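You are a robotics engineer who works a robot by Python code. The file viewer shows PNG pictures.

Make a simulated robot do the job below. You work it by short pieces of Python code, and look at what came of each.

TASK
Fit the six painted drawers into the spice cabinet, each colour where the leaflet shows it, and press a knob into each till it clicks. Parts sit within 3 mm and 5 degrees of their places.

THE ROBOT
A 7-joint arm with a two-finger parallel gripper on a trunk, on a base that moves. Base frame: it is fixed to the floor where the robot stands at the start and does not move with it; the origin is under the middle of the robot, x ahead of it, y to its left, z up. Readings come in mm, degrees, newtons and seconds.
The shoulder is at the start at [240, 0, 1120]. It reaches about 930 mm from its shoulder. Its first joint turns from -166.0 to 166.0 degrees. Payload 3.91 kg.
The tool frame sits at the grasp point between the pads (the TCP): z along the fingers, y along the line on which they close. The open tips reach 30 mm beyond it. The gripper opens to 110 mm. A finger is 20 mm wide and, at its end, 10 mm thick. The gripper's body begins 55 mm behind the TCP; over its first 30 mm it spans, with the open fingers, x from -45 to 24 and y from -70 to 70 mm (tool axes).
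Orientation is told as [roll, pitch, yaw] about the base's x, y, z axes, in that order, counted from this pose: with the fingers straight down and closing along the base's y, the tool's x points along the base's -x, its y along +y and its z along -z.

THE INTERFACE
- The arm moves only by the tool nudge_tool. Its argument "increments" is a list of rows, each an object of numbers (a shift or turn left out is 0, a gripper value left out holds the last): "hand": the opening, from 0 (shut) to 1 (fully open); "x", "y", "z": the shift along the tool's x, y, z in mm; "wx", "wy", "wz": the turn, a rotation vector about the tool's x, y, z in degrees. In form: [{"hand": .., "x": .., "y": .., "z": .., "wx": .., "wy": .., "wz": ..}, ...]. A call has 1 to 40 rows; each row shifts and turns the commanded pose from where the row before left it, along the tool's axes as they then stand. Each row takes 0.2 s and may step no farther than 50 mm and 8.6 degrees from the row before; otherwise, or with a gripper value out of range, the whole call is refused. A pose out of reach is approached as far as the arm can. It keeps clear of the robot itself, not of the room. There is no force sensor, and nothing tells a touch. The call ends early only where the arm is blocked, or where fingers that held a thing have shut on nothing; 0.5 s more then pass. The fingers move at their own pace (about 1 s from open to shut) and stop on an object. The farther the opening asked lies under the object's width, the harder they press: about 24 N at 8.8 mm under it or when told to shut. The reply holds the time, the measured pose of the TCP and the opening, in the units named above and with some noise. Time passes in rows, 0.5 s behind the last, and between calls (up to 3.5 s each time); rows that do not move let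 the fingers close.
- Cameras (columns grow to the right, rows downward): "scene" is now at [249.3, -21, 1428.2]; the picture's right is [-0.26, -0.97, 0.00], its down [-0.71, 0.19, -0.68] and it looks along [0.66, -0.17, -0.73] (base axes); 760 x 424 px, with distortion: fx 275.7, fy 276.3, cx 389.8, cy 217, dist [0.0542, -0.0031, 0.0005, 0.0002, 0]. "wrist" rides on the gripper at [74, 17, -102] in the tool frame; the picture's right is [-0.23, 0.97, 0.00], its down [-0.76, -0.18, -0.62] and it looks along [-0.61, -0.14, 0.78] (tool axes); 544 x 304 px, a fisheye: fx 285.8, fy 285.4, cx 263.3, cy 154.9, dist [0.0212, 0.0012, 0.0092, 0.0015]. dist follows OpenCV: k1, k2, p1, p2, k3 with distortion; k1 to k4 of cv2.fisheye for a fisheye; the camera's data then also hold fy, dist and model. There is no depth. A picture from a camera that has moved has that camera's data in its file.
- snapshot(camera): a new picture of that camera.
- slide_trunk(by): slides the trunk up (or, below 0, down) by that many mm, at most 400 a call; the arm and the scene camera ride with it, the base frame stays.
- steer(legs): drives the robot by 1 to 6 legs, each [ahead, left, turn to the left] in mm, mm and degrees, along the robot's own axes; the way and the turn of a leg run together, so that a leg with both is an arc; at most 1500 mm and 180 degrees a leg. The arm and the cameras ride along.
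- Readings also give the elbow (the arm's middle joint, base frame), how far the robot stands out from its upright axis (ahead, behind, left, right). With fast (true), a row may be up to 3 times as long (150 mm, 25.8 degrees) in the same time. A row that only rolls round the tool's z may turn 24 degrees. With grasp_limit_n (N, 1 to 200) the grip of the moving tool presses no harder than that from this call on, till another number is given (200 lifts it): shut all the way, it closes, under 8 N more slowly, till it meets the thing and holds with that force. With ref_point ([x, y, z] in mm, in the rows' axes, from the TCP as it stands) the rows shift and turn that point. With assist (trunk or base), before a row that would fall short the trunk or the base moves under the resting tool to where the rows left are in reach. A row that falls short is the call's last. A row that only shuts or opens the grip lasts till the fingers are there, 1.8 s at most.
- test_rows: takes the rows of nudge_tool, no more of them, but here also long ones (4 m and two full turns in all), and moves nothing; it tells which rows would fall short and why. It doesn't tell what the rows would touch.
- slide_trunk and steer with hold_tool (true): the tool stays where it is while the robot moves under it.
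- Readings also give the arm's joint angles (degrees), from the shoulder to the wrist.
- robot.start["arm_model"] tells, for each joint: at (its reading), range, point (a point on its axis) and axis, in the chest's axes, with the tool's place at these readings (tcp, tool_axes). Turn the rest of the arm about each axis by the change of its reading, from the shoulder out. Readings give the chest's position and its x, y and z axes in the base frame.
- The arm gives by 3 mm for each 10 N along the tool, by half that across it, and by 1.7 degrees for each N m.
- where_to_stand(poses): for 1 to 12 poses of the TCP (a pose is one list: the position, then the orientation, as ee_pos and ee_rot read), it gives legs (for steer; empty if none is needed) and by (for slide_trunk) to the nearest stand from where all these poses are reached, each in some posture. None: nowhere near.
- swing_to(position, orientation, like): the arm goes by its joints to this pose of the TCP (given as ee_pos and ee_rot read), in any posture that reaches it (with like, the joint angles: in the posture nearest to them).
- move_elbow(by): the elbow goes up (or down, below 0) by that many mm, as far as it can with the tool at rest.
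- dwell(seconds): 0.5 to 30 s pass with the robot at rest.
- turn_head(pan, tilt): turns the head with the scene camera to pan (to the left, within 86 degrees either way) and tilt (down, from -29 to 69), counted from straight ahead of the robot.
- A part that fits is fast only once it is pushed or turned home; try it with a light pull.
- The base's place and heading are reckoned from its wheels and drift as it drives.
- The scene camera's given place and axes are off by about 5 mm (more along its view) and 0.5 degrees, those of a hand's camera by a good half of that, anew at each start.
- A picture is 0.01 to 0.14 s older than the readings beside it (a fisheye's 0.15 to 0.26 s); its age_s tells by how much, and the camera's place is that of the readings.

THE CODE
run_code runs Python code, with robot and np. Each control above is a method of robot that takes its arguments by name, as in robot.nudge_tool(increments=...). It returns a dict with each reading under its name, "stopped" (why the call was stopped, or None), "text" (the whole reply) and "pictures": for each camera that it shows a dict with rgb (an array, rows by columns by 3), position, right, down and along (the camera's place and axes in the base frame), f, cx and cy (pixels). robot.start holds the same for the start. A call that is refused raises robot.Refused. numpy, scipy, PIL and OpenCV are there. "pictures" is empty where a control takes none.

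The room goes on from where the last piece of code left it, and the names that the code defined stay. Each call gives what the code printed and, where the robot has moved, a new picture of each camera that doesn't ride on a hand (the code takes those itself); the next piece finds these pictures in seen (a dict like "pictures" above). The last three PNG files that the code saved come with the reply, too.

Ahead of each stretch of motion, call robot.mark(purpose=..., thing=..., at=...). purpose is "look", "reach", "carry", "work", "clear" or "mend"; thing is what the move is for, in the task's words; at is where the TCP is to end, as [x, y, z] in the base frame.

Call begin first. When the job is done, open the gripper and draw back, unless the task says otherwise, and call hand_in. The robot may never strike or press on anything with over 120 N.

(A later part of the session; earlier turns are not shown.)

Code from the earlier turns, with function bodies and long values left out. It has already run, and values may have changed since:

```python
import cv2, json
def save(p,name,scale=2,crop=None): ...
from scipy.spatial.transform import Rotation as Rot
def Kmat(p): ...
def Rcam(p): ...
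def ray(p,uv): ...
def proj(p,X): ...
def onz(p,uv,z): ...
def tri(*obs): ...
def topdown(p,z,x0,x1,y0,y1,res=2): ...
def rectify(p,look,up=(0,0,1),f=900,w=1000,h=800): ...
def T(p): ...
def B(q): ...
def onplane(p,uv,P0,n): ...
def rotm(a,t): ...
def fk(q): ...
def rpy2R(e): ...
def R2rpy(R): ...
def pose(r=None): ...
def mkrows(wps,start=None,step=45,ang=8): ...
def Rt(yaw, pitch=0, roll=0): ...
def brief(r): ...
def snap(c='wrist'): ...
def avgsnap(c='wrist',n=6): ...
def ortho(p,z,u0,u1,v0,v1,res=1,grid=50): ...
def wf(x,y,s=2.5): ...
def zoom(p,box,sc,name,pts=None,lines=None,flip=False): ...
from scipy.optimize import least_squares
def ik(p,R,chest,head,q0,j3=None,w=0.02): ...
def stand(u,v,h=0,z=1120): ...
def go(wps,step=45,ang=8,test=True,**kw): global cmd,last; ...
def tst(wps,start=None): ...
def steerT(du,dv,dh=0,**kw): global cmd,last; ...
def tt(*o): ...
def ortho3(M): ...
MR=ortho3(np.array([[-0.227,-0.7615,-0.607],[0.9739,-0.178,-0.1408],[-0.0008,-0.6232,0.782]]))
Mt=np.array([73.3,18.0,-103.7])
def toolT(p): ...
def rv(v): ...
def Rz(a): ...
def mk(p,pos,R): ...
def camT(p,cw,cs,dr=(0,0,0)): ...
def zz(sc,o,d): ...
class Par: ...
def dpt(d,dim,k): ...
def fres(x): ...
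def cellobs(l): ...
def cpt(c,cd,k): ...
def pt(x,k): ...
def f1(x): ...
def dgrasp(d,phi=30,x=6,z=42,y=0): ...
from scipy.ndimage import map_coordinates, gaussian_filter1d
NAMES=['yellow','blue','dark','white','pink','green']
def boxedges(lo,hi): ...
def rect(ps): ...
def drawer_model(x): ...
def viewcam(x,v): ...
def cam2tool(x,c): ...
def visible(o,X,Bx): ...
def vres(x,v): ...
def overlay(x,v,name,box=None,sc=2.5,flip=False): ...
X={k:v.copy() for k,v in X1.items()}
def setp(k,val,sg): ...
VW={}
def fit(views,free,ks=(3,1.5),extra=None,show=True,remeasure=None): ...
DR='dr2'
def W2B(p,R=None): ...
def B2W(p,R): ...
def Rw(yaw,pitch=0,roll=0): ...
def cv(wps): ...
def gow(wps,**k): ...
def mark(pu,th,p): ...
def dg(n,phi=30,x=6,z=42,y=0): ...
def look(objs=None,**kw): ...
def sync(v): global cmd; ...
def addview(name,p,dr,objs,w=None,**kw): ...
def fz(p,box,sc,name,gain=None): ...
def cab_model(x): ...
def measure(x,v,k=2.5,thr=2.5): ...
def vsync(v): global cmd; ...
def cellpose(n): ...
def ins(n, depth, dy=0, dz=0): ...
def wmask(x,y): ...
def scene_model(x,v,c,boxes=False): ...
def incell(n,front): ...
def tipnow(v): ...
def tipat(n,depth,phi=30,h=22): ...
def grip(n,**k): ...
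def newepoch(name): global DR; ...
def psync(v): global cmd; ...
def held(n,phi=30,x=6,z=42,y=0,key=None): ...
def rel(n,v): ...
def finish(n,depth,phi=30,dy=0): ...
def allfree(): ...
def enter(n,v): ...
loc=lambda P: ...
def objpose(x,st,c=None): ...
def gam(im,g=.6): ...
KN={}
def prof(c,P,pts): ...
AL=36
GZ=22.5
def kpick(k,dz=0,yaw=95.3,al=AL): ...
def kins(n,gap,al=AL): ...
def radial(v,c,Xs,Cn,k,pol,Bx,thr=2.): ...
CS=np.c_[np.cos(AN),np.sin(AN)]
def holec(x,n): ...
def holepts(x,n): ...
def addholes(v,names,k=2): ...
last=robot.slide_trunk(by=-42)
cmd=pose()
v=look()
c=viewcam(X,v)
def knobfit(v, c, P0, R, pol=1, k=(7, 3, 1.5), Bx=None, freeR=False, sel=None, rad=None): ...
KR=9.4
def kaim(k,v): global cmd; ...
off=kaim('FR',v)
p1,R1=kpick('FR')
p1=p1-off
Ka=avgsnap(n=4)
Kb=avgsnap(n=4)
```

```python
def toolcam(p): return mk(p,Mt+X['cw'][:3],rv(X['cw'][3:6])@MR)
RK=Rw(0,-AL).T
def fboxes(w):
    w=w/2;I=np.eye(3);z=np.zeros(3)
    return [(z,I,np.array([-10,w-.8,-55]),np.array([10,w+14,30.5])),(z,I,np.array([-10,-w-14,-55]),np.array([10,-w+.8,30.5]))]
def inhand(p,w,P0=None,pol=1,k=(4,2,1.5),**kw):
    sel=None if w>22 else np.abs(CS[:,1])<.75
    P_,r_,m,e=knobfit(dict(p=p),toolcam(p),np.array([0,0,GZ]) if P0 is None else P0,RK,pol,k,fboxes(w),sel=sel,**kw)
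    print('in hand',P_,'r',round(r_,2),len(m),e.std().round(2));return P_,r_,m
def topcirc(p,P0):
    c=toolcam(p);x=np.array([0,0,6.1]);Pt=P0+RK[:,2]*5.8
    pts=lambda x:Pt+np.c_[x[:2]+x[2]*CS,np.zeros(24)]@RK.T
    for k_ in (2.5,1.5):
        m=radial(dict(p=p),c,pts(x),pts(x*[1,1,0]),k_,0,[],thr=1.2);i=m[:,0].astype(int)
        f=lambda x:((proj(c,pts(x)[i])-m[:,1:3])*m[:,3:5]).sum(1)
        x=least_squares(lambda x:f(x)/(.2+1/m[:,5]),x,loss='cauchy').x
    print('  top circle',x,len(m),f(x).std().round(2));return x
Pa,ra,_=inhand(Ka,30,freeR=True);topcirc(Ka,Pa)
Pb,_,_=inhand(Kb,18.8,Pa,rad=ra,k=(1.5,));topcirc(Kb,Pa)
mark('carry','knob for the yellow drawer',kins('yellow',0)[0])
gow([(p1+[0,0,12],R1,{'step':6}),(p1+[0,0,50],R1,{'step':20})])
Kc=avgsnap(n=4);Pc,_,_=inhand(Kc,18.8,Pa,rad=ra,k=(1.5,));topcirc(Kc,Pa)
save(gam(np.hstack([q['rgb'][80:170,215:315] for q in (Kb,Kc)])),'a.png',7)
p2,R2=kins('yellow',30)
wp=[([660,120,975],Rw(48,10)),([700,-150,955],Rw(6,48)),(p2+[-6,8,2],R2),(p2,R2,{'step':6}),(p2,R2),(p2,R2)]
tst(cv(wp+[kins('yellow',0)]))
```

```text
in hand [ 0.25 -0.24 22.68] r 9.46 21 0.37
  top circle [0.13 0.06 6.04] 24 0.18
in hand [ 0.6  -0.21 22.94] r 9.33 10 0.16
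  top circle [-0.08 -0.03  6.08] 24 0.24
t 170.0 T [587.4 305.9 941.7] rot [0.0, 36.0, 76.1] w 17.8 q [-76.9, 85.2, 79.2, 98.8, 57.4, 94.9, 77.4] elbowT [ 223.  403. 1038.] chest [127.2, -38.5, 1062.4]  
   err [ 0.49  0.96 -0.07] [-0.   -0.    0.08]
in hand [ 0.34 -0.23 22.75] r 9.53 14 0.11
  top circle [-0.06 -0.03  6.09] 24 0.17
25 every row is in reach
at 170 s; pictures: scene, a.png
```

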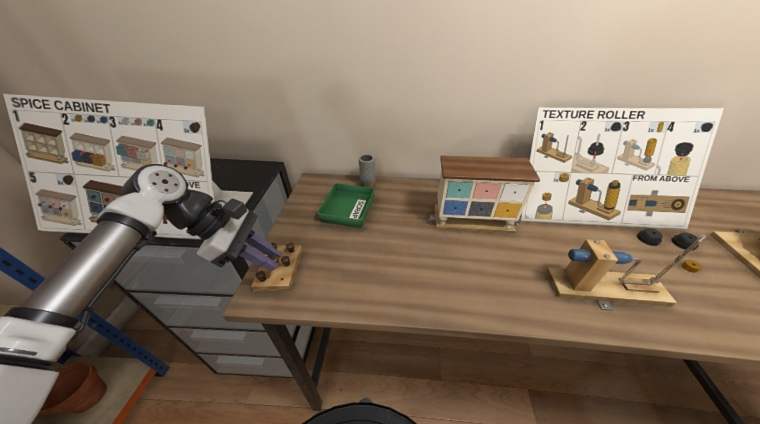

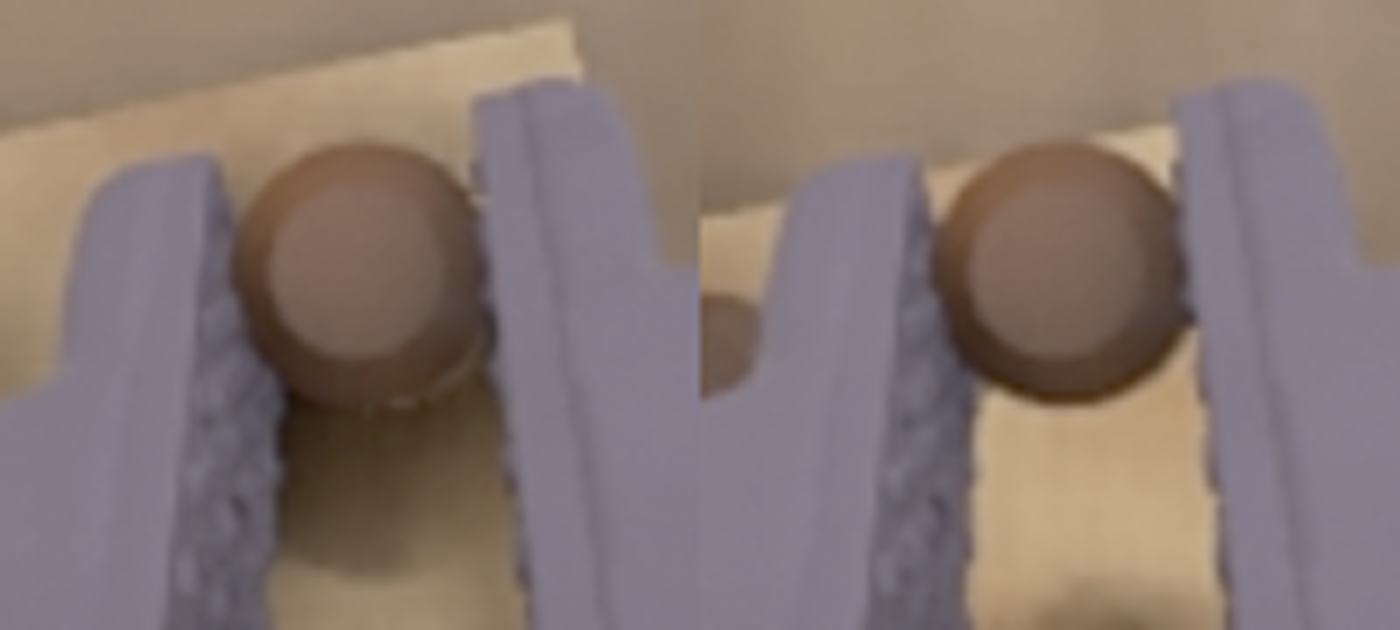

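```python
c1=viewcam(X,VW['W1']);c13=viewcam(X,VW['S13'])
for a,b in [((88,15),(568.5,255.5)),((54.5,17.5),(591.5,256)),((62,40.5),(585,245.5))]: print(tri((c1,a),(c13,b)))
zoom(VW['S13']['p'],(530,225,640,305),10,'a.png');fz(VW['V14']['p'],(0,40,120,240),5,'b.png')
print(ray(viewcam(X,VW['V14']),(32,141)),viewcam(X,VW['V14'])['position'])
for g in (22,0):
    p_,R_=kins('yellow',g);print(np.array([p_+R_@np.array(q) for q in [(24,-72,-55),(24,-72,-85),(24,-72,-110),(45,0,-130),(0,-50,-135)]]))
```

```text
(array([ 640.5, -320.6,  940.9]), [1.5, 1.3])
(array([ 625.4, -353.9,  965.7]), [6.7, 6.3])
(array([ 661.3, -361.6,  956.7]), [6.4, 5.9])
[ 0.49 -0.79 -0.37] [ 594.09 -229.19  985.14]
[[ 686.77 -314.57  943.14]
 [ 662.5  -314.64  960.78]
 [ 642.27 -314.71  975.47]
 [ 613.53 -242.8   970.24]
 [ 636.09 -292.72 1009.58]]
[[ 708.77 -314.5   943.14]
 [ 684.5  -314.57  960.78]
 [ 664.27 -314.64  975.47]
 [ 635.53 -242.73  970.24]
 [ 658.09 -292.66 1009.58]]
at 170 s; pictures: a.png, b.png
```

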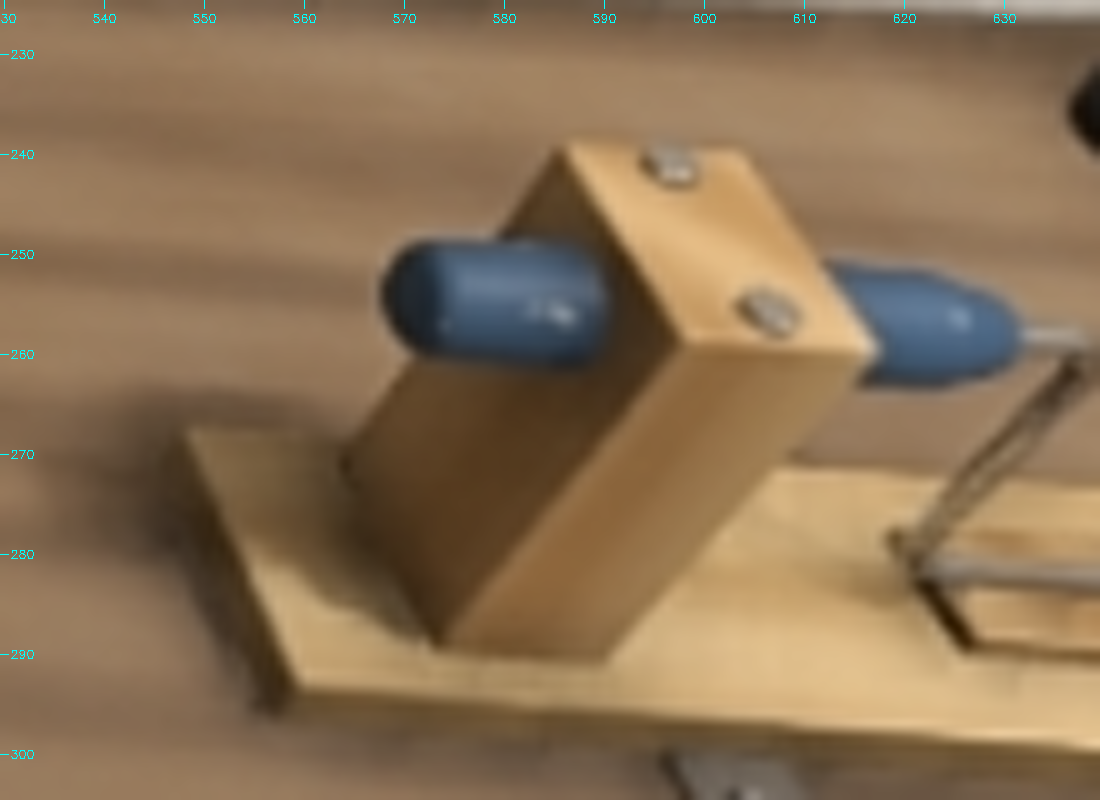

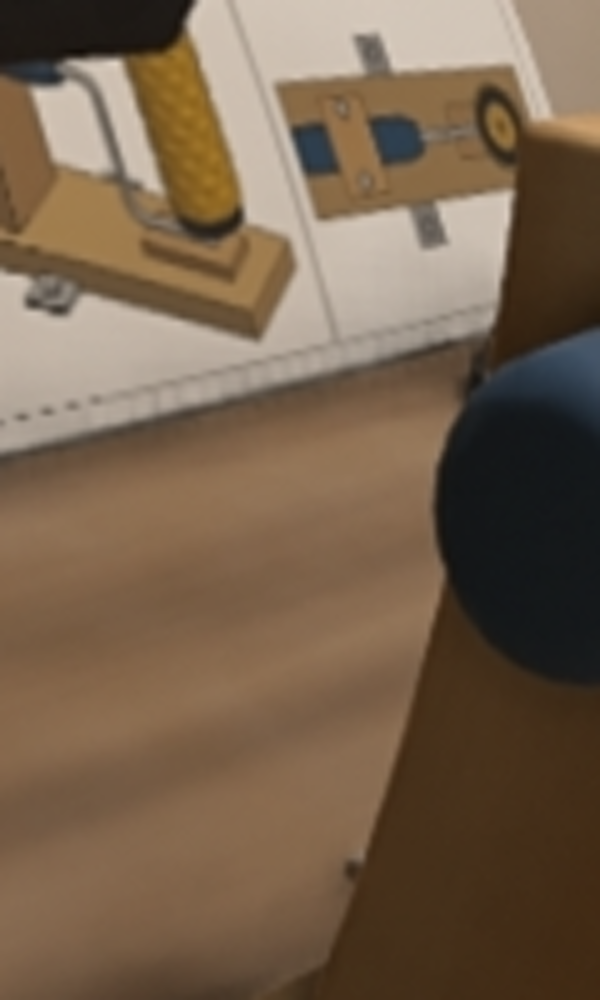

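```python
KH=(Pa+Pc)/2
def kins(n,gap,dy=0,dz=0):
    t,Rc=holec(X,n);R=Rc@Rw(0,90-AL);return t+Rc@np.array([-17-gap,dy,dz])-R@KH,R
KDONE=[]
def klook(n,k=(5,2.5,1.5)):
    v=look(['cab']);fit([v['name']],[],ks=k,show=[])
    t,R=cam2tool(X,viewcam(X,v));v['xb']=[(t+R@KH,R@RK,np.array([-10,-10,-18]),np.array([10,10,6]))]+[(holec(X,m)[0],np.eye(3),np.array([-24,-10,-10]),np.array([-1,10,10])) for m in KDONE]
    addholes(v,[m for m in NAMES if m not in KDONE and m!=n],1.5);fit([v['name']],[],ks=(0,));print(list(v['H']))
    return v
def krel(n,v,P=None):
    t,R=cam2tool(X,viewcam(X,v));h,Rc=holec(X,n);P=KH if P is None else P
    e=Rc.T@(t+R@(P-26*RK[:,2])-h);e[0]=-(e[0]-9)
    print(n,'gap, dy, dz',e,'angles',np.degrees(Rot.from_matrix(Rc.T@R@Rw(0,90-AL).T).as_rotvec()));return e
p2,R2=kins('yellow',21)
gow([([660,120,975],Rw(48,10)),([722,-150,950],Rw(5,50)),(p2+[-2,11,1],R2),(p2,R2,{'step':6}),(p2,R2),(p2,R2)],ang=8.5)
v=look(['cab']);fit([v['name'],'S13'],[DR],ks=(7,3,1.5),remeasure=[v['name']]);del VW[v['name']]
v=klook('yellow');krel('yellow',v);overlay(X,v,'a.png',flip=True);Pd,_,_=inhand(v['p'],18.8,KH,rad=9.5,k=(1.5,));topcirc(v['p'],Pa)
```

```text
t 174.3 T [ 746.8 -235.9  930.2] rot [0.1, -54.1, -19.1] w 17.8 q [2.1, 104.7, 101.2, 114.2, 134.9, 84.5, 74.3] elbowT [ 568.  112. 1144.] chest [125.7, -39.4, 1059.1]  
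   err [ 1.59  0.21 -0.39] [ 0.06 -0.1   0.08]
V54 cam-cmd [ 2.97 -0.55 -0.53] [-0.04 -0.09  0.04]
dr4 [-0.56 -5.54 -0.62] +- [0.96 0.99 0.2 ]
nV54 [-0.38  0.25 -0.57  0.07 -0.03  0.13] +- [0.92 0.9  0.42 0.13 0.15 0.05]
nS13 [ 0.36 -0.25 -0.32  0.03  0.01 -0.01] +- [0.92 0.91 0.89 0.09 0.09 0.13]
res [('V54', 26, 0.32), ('S13', 40, 0.4)]
V55 cam-cmd [ 2.97 -0.55 -0.53] [-0.04 -0.09  0.04]
res [('V55', 26, 0.28)]
nV55 [-0.39  0.28 -0.55  0.07 -0.03  0.2 ] +- [0.31 0.34 0.39 0.12 0.11 0.05]
res [('V55', 26, 0.36)]
['blue', 'dark', 'green']
yellow gap, dy, dz [20.52  0.67 -1.21] angles [ 0.17 -0.04 -0.08]
in hand [ 0.37 -0.35 22.77] r 9.5 13 0.24
  top circle [-0.12 -0.01  6.07] 22 0.18
at 174 s; pictures: scene, a.png
```

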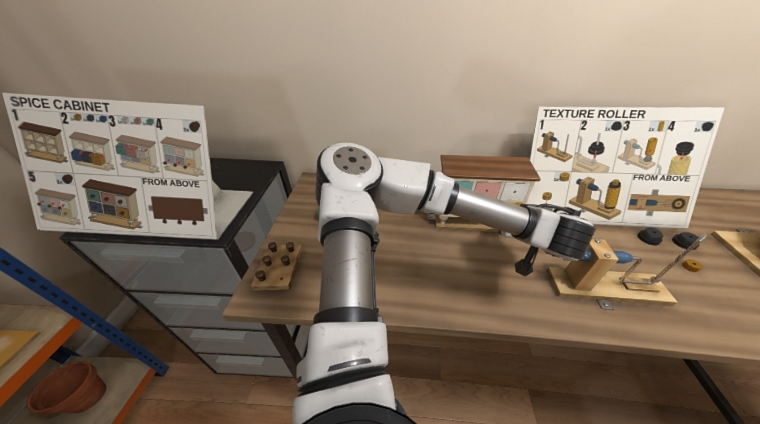

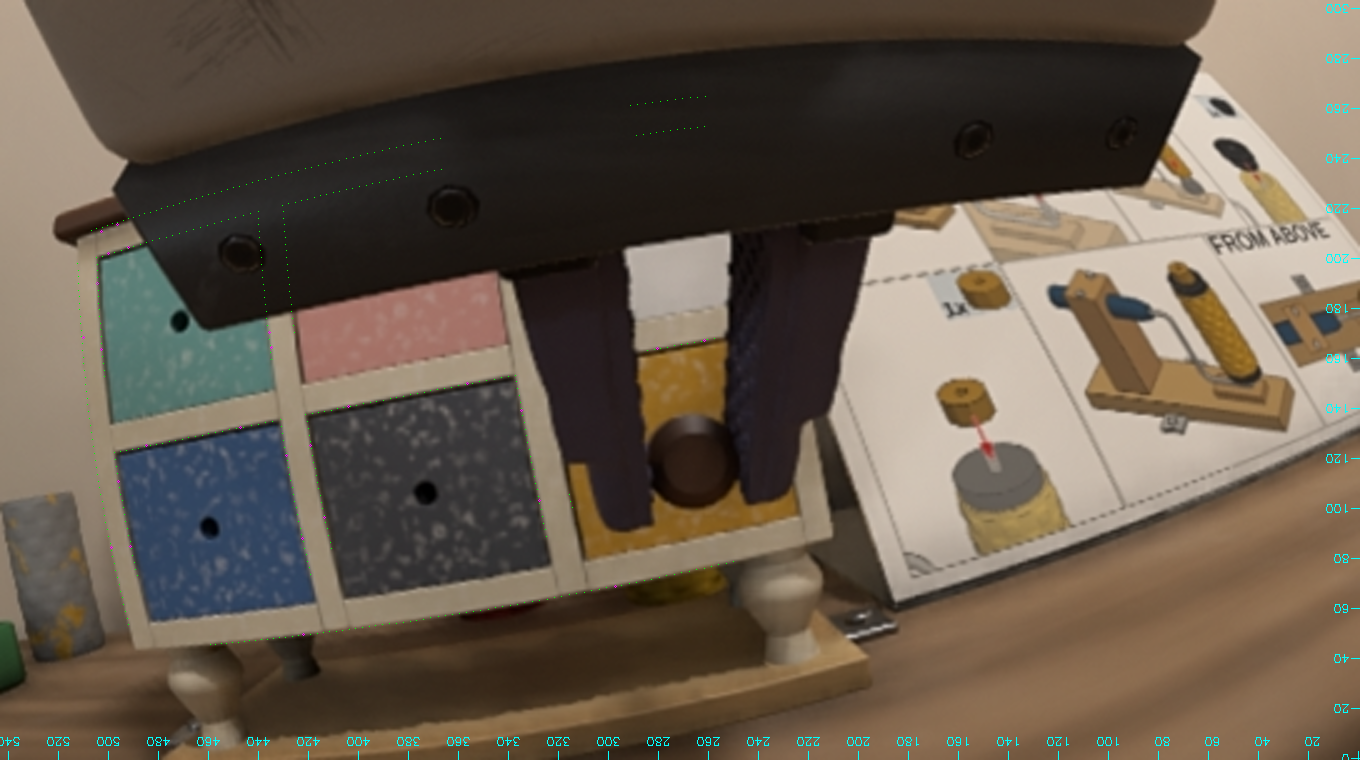

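```python
vsync(v)
gow([(*kins('yellow',13),{'step':4}),kins('yellow',13),kins('yellow',13)])
v=klook('yellow');krel('yellow',v);Pd,_,_=inhand(v['p'],18.8,KH,rad=9.5,k=(1.5,));topcirc(v['p'],Pa);overlay(X,v,'a.png',(190,60,400,200),7,flip=True)
```

```text
vis-cmd [ 2.57 -0.34 -1.24] [ 0.17 -0.04  0.02]
t 175.2 T [ 752.9 -235.7  930.7] rot [0.1, -54.1, -19.0] w 17.8 q [2.1, 104.7, 101.3, 113.1, 134.8, 83.8, 75.0] elbowT [ 568.  112. 1144.] chest [125.7, -39.5, 1059.1]  
   err [-2.42  1.29  0.11] [ 0.06 -0.1   0.08]
V56 cam-cmd [-1.47  1.52  0.94] [ 0.18 -0.02 -0.13]
res [('V56', 28, 0.29)]
nV56 [ 0.21 -0.7  -0.85  0.07  0.03 -0.05] +- [0.25 0.31 0.36 0.11 0.1  0.05]
res [('V56', 28, 0.38)]
['blue', 'dark', 'green']
yellow gap, dy, dz [14.24  0.89 -0.09] angles [ 0.14  0.05 -0.09]
in hand [ 0.38 -0.32 22.77] r 9.5 13 0.29
  top circle [-0.12  0.03  6.04] 23 0.23
at 175 s; pictures: scene, a.png
```

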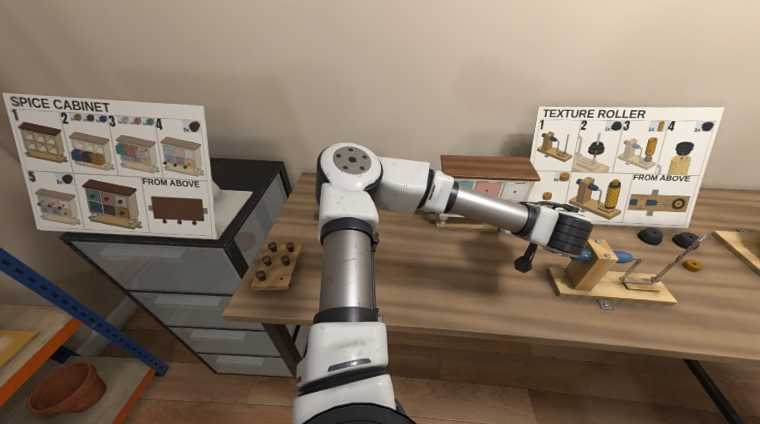

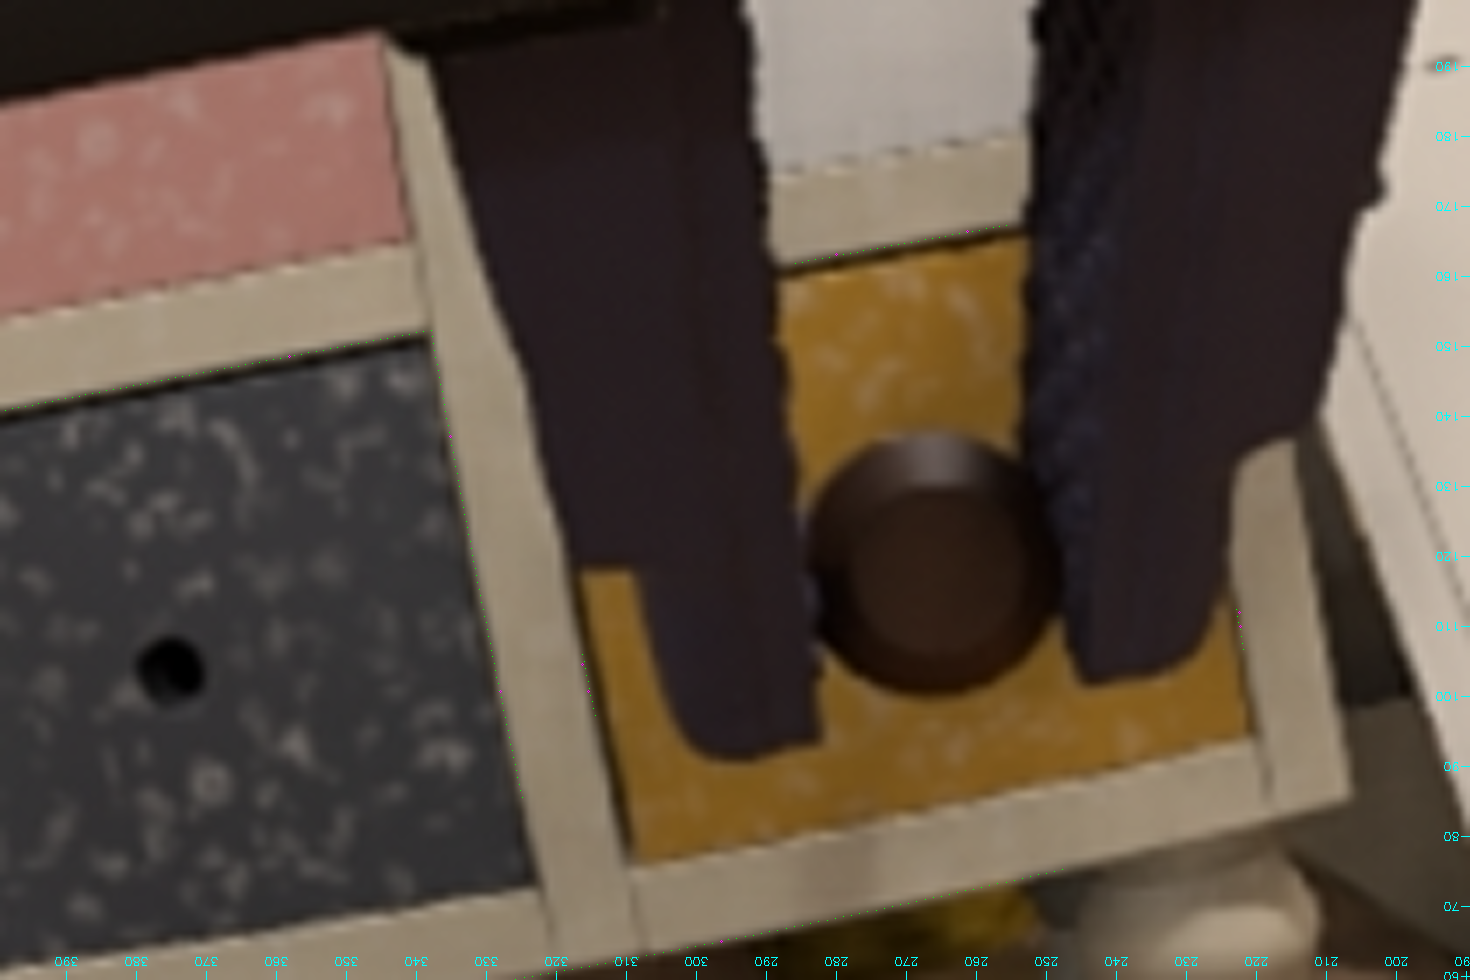

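```python
def kstep(n,v,gap,step=2,lat=1.):
    # go on to `gap`, taking off the sideways error seen in v, without resetting the depth
    global cmd
    t,R=cam2tool(X,viewcam(X,v));c0=B2W(*cmd);Pp=KH-26*RK[:,2];d=(t+R@Pp)-(c0[0]+c0[1]@Pp);d[0]=0
    cmd=(W2B(c0[0]+lat*d)[0],cmd[1])
    gow([(*kins(n,gap),{'step':step}),kins(n,gap),kins(n,gap)])
    v=klook(n);v['e']=krel(n,v);v['P']=inhand(v['p'],18.8,KH,rad=9.5,k=(2.5,1.5))[0];v['tc']=topcirc(v['p'],KH);return v
v=kstep('yellow',v,10)
```

```text
t 176.1 T [ 756.9 -236.3  931.2] rot [0.3, -54.0, -19.2] w 17.8 q [2.3, 104.7, 101.3, 112.5, 134.8, 83.5, 75.3] elbowT [ 573.  110. 1144.] chest [125.7, -39.5, 1059.1]  
   err [-1.39  0.68  0.61] [0.18 0.   0.04]
V57 cam-cmd [-2.08 -0.78 -0.2 ] [ 0.11  0.01 -0.14]
res [('V57', 26, 0.28)]
nV57 [0.66 0.44 0.31 0.03 0.03 0.04] +- [0.29 0.31 0.36 0.11 0.11 0.05]
res [('V57', 26, 0.31)]
['blue', 'dark', 'green']
yellow gap, dy, dz [11.43 -0.29  0.04] angles [ 0.15  0.03 -0.11]
in hand [ 0.37 -0.35 22.77] r 9.5 13 0.3
  top circle [-0.08  0.01  6.06] 23 0.26
at 176 s; pictures: scene
```

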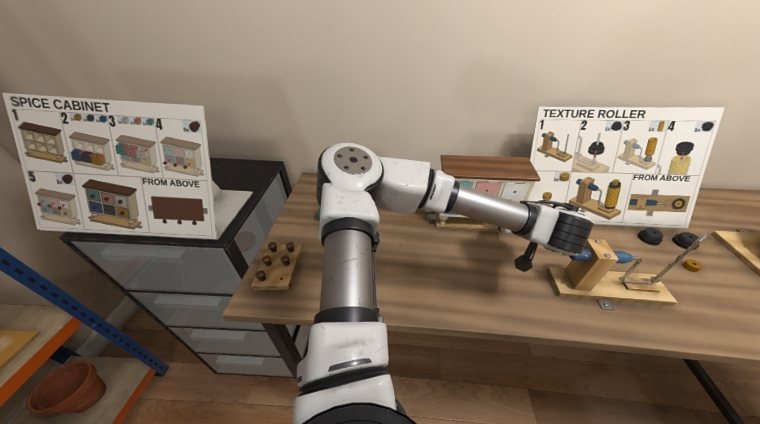

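```python
v=kstep('yellow',v,5,lat=.4)
```

```text
t 177.2 T [ 761.4 -236.   931.9] rot [0.3, -54.0, -19.2] w 17.8 q [2.2, 104.6, 101.4, 111.7, 134.8, 82.7, 75.9] elbowT [ 569.  111. 1144.] chest [125.7, -39.5, 1059.1]  
   err [-1.9   0.84  1.31] [0.18 0.   0.04]
V58 cam-cmd [-0.78  0.19  0.6 ] [ 0.01 -0.02 -0.07]
res [('V58', 28, 0.32)]
nV58 [ 0.13  0.1  -0.46  0.09 -0.04  0.13] +- [0.21 0.28 0.34 0.11 0.09 0.04]
res [('V58', 28, 0.31)]
['blue', 'dark', 'green']
yellow gap, dy, dz [ 5.66  0.24 -0.11] angles [ 0.15  0.05 -0.08]
in hand [ 0.38 -0.35 22.78] r 9.5 13 0.32
  top circle [0.03 0.03 6.05] 22 0.2
at 177 s; pictures: scene
```

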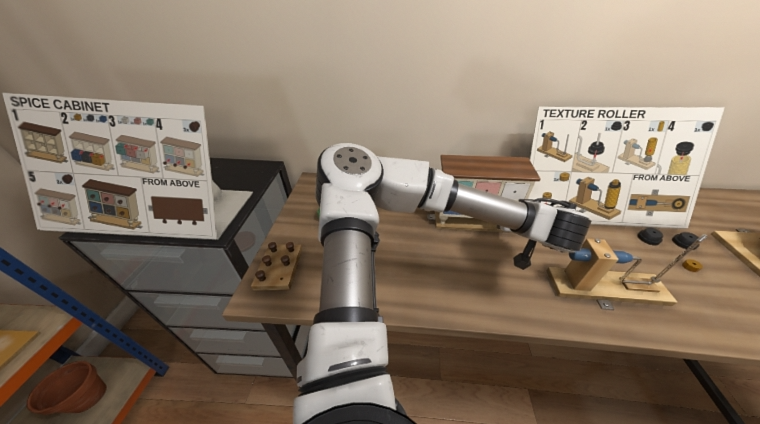

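```python
mark('work','knob in the yellow drawer',kins('yellow',0)[0])
v=kstep('yellow',v,-1,lat=0)
```

```text
t 178.3 T [ 763.3 -236.7  930.7] rot [0.1, -53.8, -19.3] w 17.8 q [2.3, 104.6, 101.4, 111.1, 134.5, 82.3, 76.4] elbowT [ 570.  111. 1141.] chest [125.3, -39.3, 1059.1]  
   err [-5.96  0.08  0.11] [ 0.06  0.2  -0.22]
V59 cam-cmd [-3.89 -0.9   0.31] [ 0.08  0.19 -0.09]
res [('V59', 28, 0.24)]
nV59 [-0.09  0.91 -0.26  0.06 -0.04  0.07] +- [0.2  0.27 0.33 0.11 0.09 0.04]
res [('V59', 28, 0.28)]
['blue', 'dark', 'green']
yellow gap, dy, dz [ 3.06 -0.04 -0.3 ] angles [ 0.16  0.25 -0.11]
in hand [ 0.38 -0.34 22.78] r 9.5 13 0.35
  top circle [0.05 0.04 6.05] 22 0.16
at 178 s; pictures: scene
```

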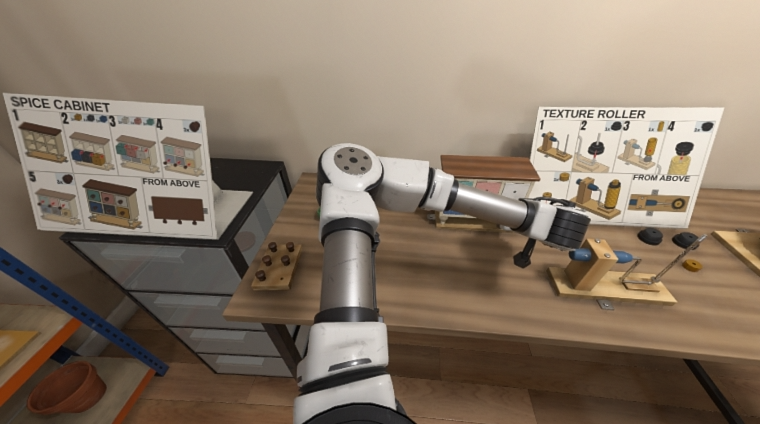

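```python
v=kstep('yellow',v,-5,lat=0)
```

```text
t 179.7 T [ 768.1 -236.5  932.4] rot [0.1, -53.7, -19.3] w 17.8 q [2.4, 104.5, 101.5, 110.4, 134.4, 81.9, 76.8] elbowT [ 571.  109. 1141.] chest [125.3, -39.4, 1059.2]  
   err [-5.15  0.26  1.81] [ 0.06  0.3  -0.22]
V60 cam-cmd [-3.61  0.23 -0.33] [ 0.12  0.34 -0.05]
res [('V60', 28, 0.25)]
nV60 [-0.8  -0.48  0.35  0.02  0.01  0.05] +- [0.19 0.25 0.32 0.11 0.08 0.04]
res [('V60', 28, 0.29)]
['blue', 'dark', 'green']
yellow gap, dy, dz [-0.51 -0.15 -0.29] angles [ 0.17  0.35 -0.04]
in hand [ 0.38 -0.33 22.77] r 9.49 13 0.39
  top circle [0.04 0.05 6.08] 22 0.2
at 180 s; pictures: scene
```

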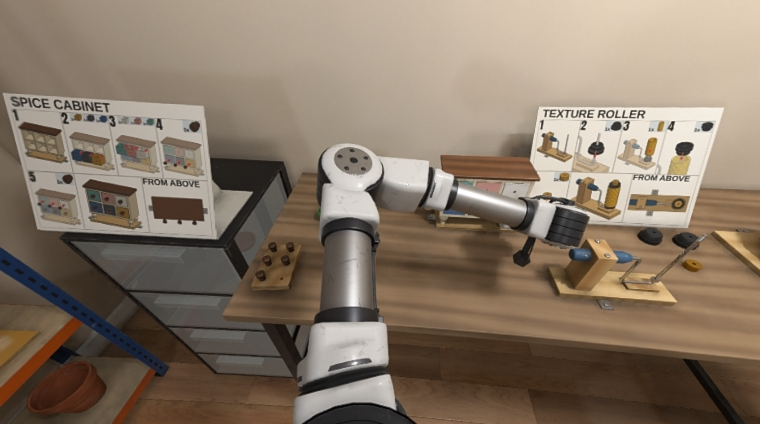

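```python
v=kstep('yellow',v,-7,lat=0)
v=kstep('yellow',v,1.2,lat=0,step=3);fz(v['p'],(190,60,400,200),6,'a.png')
```

```text
t 180.5 T [ 770.5 -237.1  932.2] rot [0.2, -53.7, -19.2] w 17.8 q [2.5, 104.5, 101.5, 110.0, 134.4, 81.8, 76.9] elbowT [ 572.  107. 1143.] chest [125.3, -39.2, 1059.2]  
   err [-4.8  -0.4   1.61] [ 0.11  0.3  -0.04]
V61 cam-cmd [-5.05 -0.77  0.16] [0.12 0.3  0.05]
res [('V61', 28, 0.28)]
nV61 [ 0.64  0.23 -0.12  0.04  0.01  0.09] +- [0.19 0.24 0.31 0.11 0.08 0.04]
res [('V61', 28, 0.3)]
['blue', 'dark', 'green']
yellow gap, dy, dz [-2.51 -0.32 -0.28] angles [0.21 0.32 0.07]
in hand [ 0.4  -0.37 22.79] r 9.49 13 0.39
  top circle [0.   0.05 6.07] 23 0.3
t 181.6 T [ 765.2 -236.8  933.2] rot [0.1, -54.0, -19.2] w 17.8 q [2.2, 104.7, 101.5, 111.1, 134.7, 82.3, 76.3] elbowT [ 570.  109. 1142.] chest [125.7, -39.5, 1059.1]  
   err [-1.83  0.06  2.61] [ 0.06  0.   -0.12]
V62 cam-cmd [-0.75  0.53  1.01] [-0.02  0.02 -0.03]
res [('V62', 26, 0.45)]
nV62 [ 0.07  0.21  0.04  0.05 -0.06  0.09] +- [0.21 0.27 0.34 0.11 0.09 0.05]
res [('V62', 26, 0.3)]
['blue', 'dark', 'green']
yellow gap, dy, dz [1.9  0.6  0.85] angles [ 0.08  0.07 -0.08]
in hand [ 0.42 -0.48 22.81] r 9.49 13 0.48
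  top circle [0.05 0.03 6.04] 23 0.16
at 182 s; pictures: scene, a.png
```

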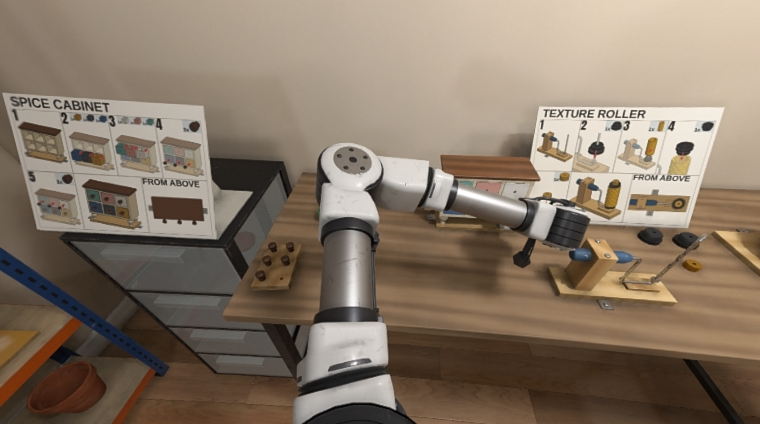

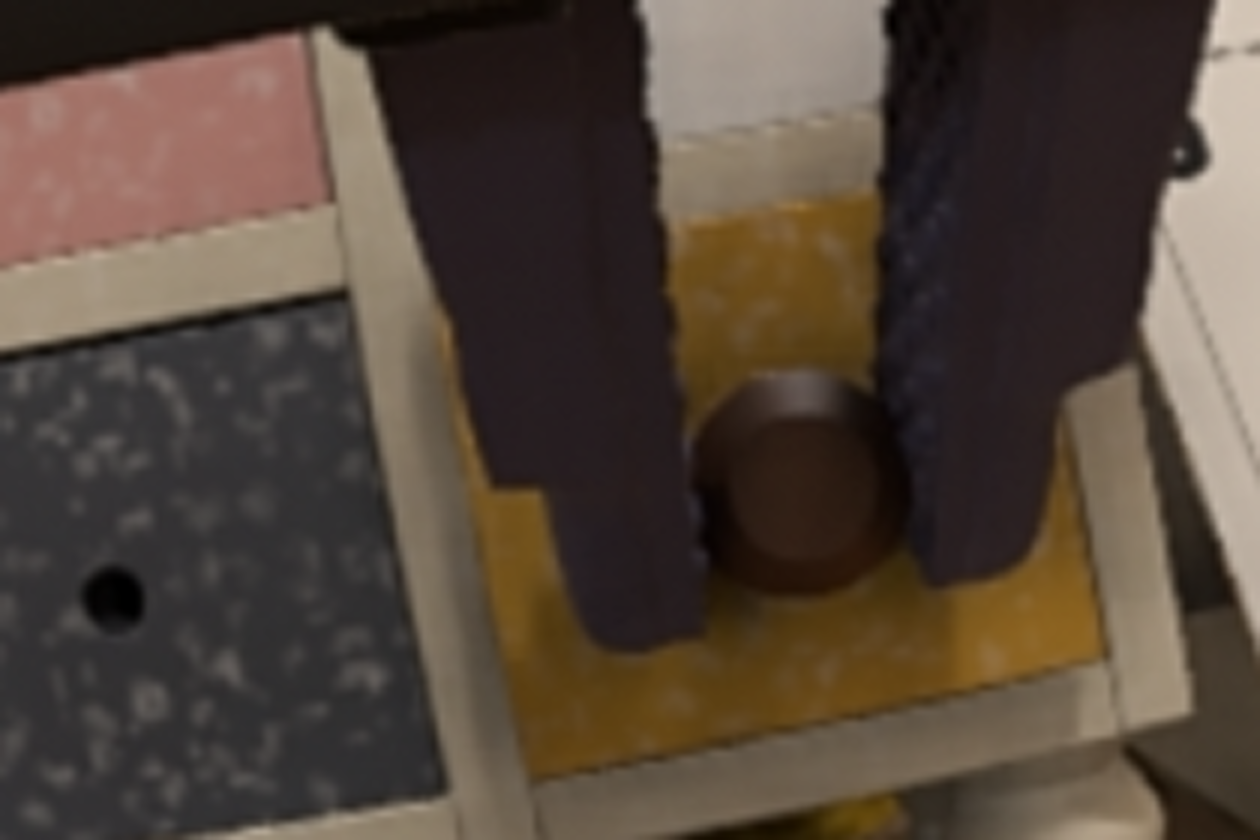

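```python
for n_ in ('V57','V59','V60','V61','V62'): inhand(VW[n_]['p'],18.8,KH,rad=9.5,k=(2.5,1.5),freeR=True)
def frontview(v,n,du=0,res=.12):
    c=viewcam(X,v);t,R=cellpose(n);ys=np.arange(42,-42,-res);zs=np.arange(60,-12,-res)
    Zz,Y=np.meshgrid(zs,ys,indexing='ij');P_=t+np.c_[np.full(Y.size,du),Y.ravel(),Zz.ravel()]@R.T
    uv=proj(c,P_).reshape(*Y.shape,2).astype(np.float32)
    return gam(cv2.remap(np.ascontiguousarray(v['p']['rgb']),uv[...,0],uv[...,1],cv2.INTER_CUBIC),.7)
f_=[frontview(VW[n_],'yellow') for n_ in ('V59','V60','V61','V62')]
save(np.vstack([np.hstack(f_[:2]),np.hstack(f_[2:])]),'a.png',1)
save(gam(np.hstack([VW[n_]['p']['rgb'][90:150,238:298][::-1,::-1] for n_ in ('V57','V60','V62')]),.5),'b.png',8)
```

```text
in hand [ 0.37 -0.35 22.77] r 9.5 13 0.28
in hand [ 0.4  -0.4  22.79] r 9.46 13 0.33
in hand [ 0.41 -0.4  22.8 ] r 9.44 13 0.39
in hand [ 0.45 -0.44 22.83] r 9.42 13 0.42
in hand [ 0.45 -0.54 22.83] r 9.42 13 0.48
at 182 s; pictures: a.png, b.png
```

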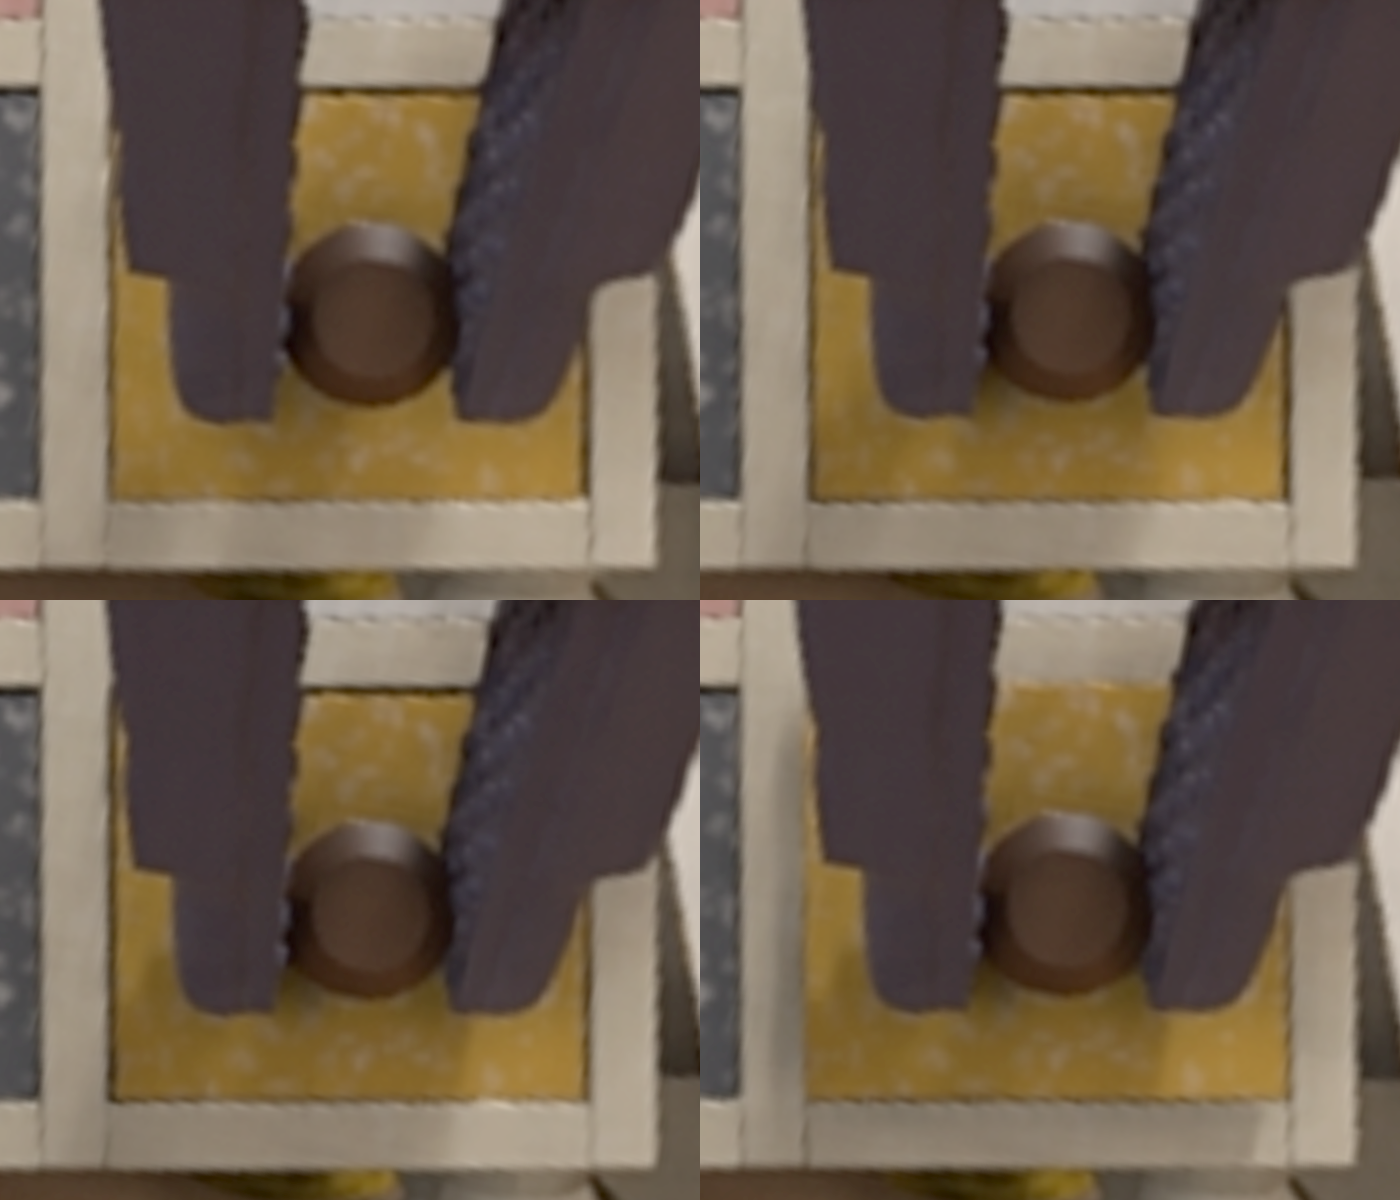

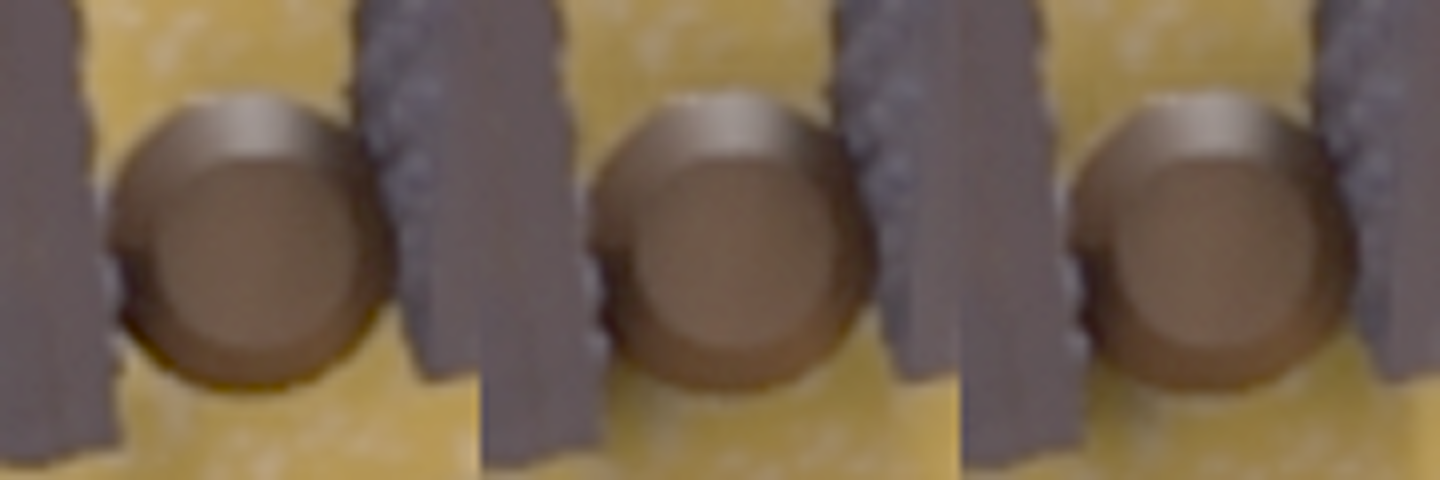

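```python
from scipy.ndimage import gaussian_filter
def facefit(vr,v,n,x0=(0,0,0)):
    t,R=cellpose(n);Y,Zz=np.meshgrid(np.arange(-25.5,25.6,.5),np.arange(3,45.1,.5));L=np.c_[np.zeros(Y.size),Y.ravel(),Zz.ravel()]
    ok=np.ones(len(L),bool);cs=[];ims=[]
    for w_ in (vr,v):
        c=viewcam(X,w_);Bx=scene_model(X,w_,c,True)[1][-6:]+w_.get('xb',[]);Bx=[(a,b,lo-1.5,hi+1.5) for a,b,lo,hi in Bx]
        uv=proj(c,t+L@R.T);ok&=visible(c['position'],t+L@R.T,Bx)&wmask(uv[:,0],uv[:,1]+3);cs.append(c)
        g=np.log(w_['p']['rgb'].astype(float)+10).sum(2);ims.append(gaussian_filter(g,.6)-gaussian_filter(g,1.8))
    ok&=np.hypot(L[:,1],L[:,2]-24.4)>14;L=L[ok]
    def smp(i,d): uv=proj(cs[i],t+(L+d)@R.T);return map_coordinates(ims[i],[uv[:,1],uv[:,0]],order=3)
    a=smp(0,np.zeros(3));o=least_squares(lambda d:smp(1,d)-a,np.array(x0,float)+.01,loss='cauchy',f_scale=.03,diff_step=1e-2)
    return o.x,ok.sum(),np.corrcoef(a,smp(1,o.x))[0,1].round(2)
for n_ in ('V55','V56','V58','V59','V60','V61'): print(n_,facefit(VW['V57'],VW[n_],'yellow'),facefit(VW['V57'],VW[n_],'dark'))
print(facefit(VW['V57'],VW['V62'],'yellow',(-4,.5,1)))
```

```text
V55 (array([0.51, 0.04, 0.02]), np.int64(546), np.float64(0.98)) (array([0.16, 0.04, 0.02]), np.int64(6297), np.float64(0.99))
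V56 (array([ 0.09,  0.  , -0.02]), np.int64(729), np.float64(0.98)) (array([-0.03, -0.  , -0.02]), np.int64(6297), np.float64(0.99))
V58 (array([0.04, 0.84, 0.21]), np.int64(896), np.float64(0.96)) (array([ 0.18,  0.05, -0.01]), np.int64(6297), np.float64(0.99))
V59 (array([0.4 , 0.57, 0.07]), np.int64(903), np.float64(0.95)) (array([ 0.2 ,  0.07, -0.01]), np.int64(6297), np.float64(0.99))
V60 (array([0.38, 0.45, 0.1 ]), np.int64(890), np.float64(0.95)) (array([0.15, 0.04, 0.  ]), np.int64(6297), np.float64(0.99))
V61 (array([0.39, 0.27, 0.11]), np.int64(890), np.float64(0.92)) (array([0.13, 0.06, 0.01]), np.int64(6297), np.float64(0.99))
(array([-4.22,  1.21,  1.28]), np.int64(853), np.float64(0.93))
at 182 s; pictures: none, as the robot has not moved
```

```python
v=kstep('yellow',v,-9,lat=0,step=2.6)
```

```text
t 182.9 T [ 770.2 -236.8  931.3] rot [0.0, -53.6, -19.1] w 17.8 q [2.5, 104.5, 101.6, 109.9, 134.2, 81.6, 77.0] elbowT [ 571.  108. 1144.] chest [126.0, -38.6, 1059.7]  
   err [-7.12 -0.12  0.71] [-0.01  0.4  -0.1 ]
V63 cam-cmd [-5.61 -0.06  0.67] [-0.04  0.36  0.05]
res [('V63', 28, 0.31)]
nV63 [-0.38  0.01 -0.36  0.13 -0.1   0.26] +- [0.18 0.24 0.31 0.11 0.08 0.04]
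res [('V63', 28, 0.3)]
['blue', 'dark', 'green']
yellow gap, dy, dz [-2.88 -0.07 -0.36] angles [ 0.25  0.47 -0.02]
in hand [ 0.46 -0.49 22.84] r 9.49 13 0.47
  top circle [-0.04 -0.1   6.08] 22 0.18
at 183 s; pictures: scene
```

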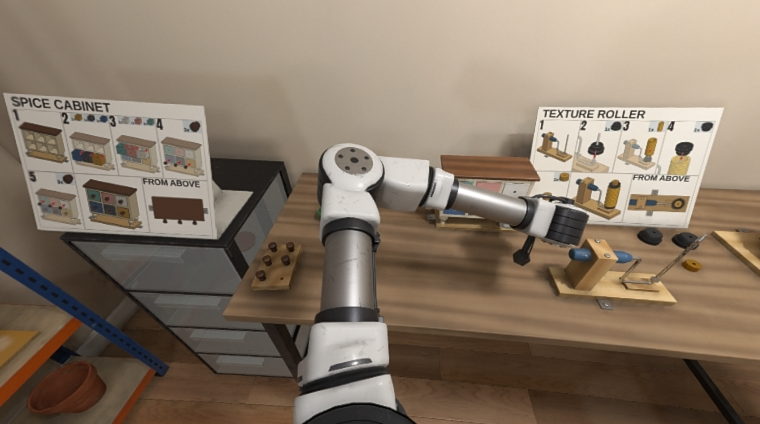

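```python
v=kstep('yellow',v,-12.5,lat=0,step=1.8);print(facefit(VW['V57'],v,'yellow'))
```

```text
t 183.8 T [ 772.3 -237.2  931.7] rot [-0.3, -53.5, -19.0] w 17.8 q [2.4, 104.5, 101.5, 109.5, 134.2, 81.1, 77.2] elbowT [ 573.  110. 1142.] chest [126.0, -38.6, 1059.7]  
   err [-8.46 -0.56  1.11] [-0.18  0.5  -0.24]
V64 cam-cmd [-8.3  -1.93 -0.67] [-0.21  0.44 -0.09]
res [('V64', 28, 0.32)]
nV64 [1.02 1.3  0.84 0.04 0.04 0.13] +- [0.18 0.23 0.3  0.11 0.08 0.04]
res [('V64', 28, 0.28)]
['blue', 'dark', 'green']
yellow gap, dy, dz [-5.1  -0.47 -0.24] angles [-0.07  0.46 -0.05]
in hand [ 0.79 -0.63 23.07] r 9.57 12 0.24
  top circle [-0.36 -0.36  6.18] 24 0.39
(array([0.39, 0.46, 0.06]), np.int64(878), np.float64(0.94))
at 184 s; pictures: scene
```

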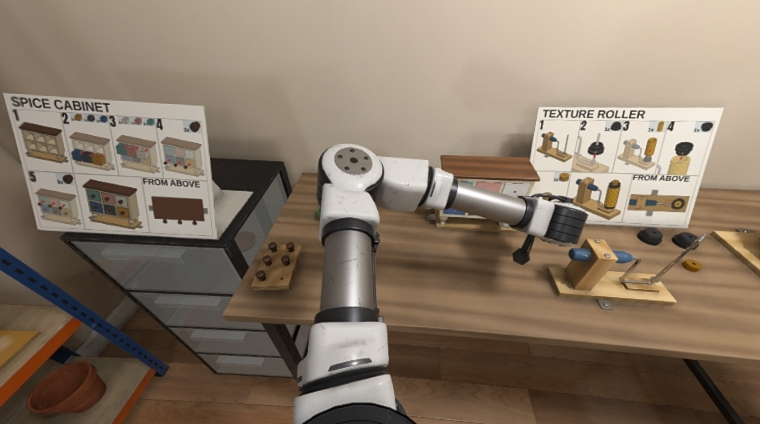

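```python
del VW[v['name']]
KDONE.append('yellow')
mark('reach','knob',kpick('MR')[0])
pa,Ra=kins('yellow',-5.5);pb,Rb=kins('yellow',19)
gow([(pa,Ra),(pa,Ra,{'hand':30}),(pb+[0,0,8],Rb,{'step':14}),([750,-150,965],Rw(0,20)),([750,-150,965],Rw(0,20)),([750,-150,965],Rw(0,20))],ang=8.5)
v=klook('yellow');c=viewcam(X,v)
def knobshow(v,n,name,f=4000):
    c=viewcam(X,v);h,R=holec(X,n);q=rectify(c,h-[11,0,0],f=f,w=800,h=800);im=np.ascontiguousarray(gam(q['rgb']))
    for z_,r_ in [(0,6.9),(14.6,9.4),(19.4,9.4),(22.8,6)]:
        for uv in proj(q,h-R[:,0]*z_+r_*CS@R[:,1:].T): cv2.circle(im,(int(uv[0]),int(uv[1])),1,(0,255,0),-1)
    if name: save(im,name,1)
    return im
knobshow(v,'yellow','a.png');fz(v['p'],(0,0,544,304),2.5,'b.png')
```

```text
t 186.3 T [ 748.3 -145.4  964.6] rot [-0.1, -19.9, -19.2] w 29.7 q [-11.7, 104.2, 86.5, 104.0, 94.6, 84.2, 105.2] elbowT [ 545.  190. 1154.] chest [125.7, -39.1, 1059.3]  
   err [-1.88 -0.43 -0.4 ] [-0.1   0.1  -0.06]
V65 cam-cmd [-0.84 -0.41 -0.98] [-0.14  0.02 -0.18]
res [('V65', 28, 0.36)]
nV65 [ 0.51  0.29  0.82 -0.13 -0.03 -0.18] +- [0.28 0.32 0.35 0.12 0.09 0.06]
res [('V65', 28, 0.36)]
[]
at 186 s; pictures: scene, a.png, b.png
```

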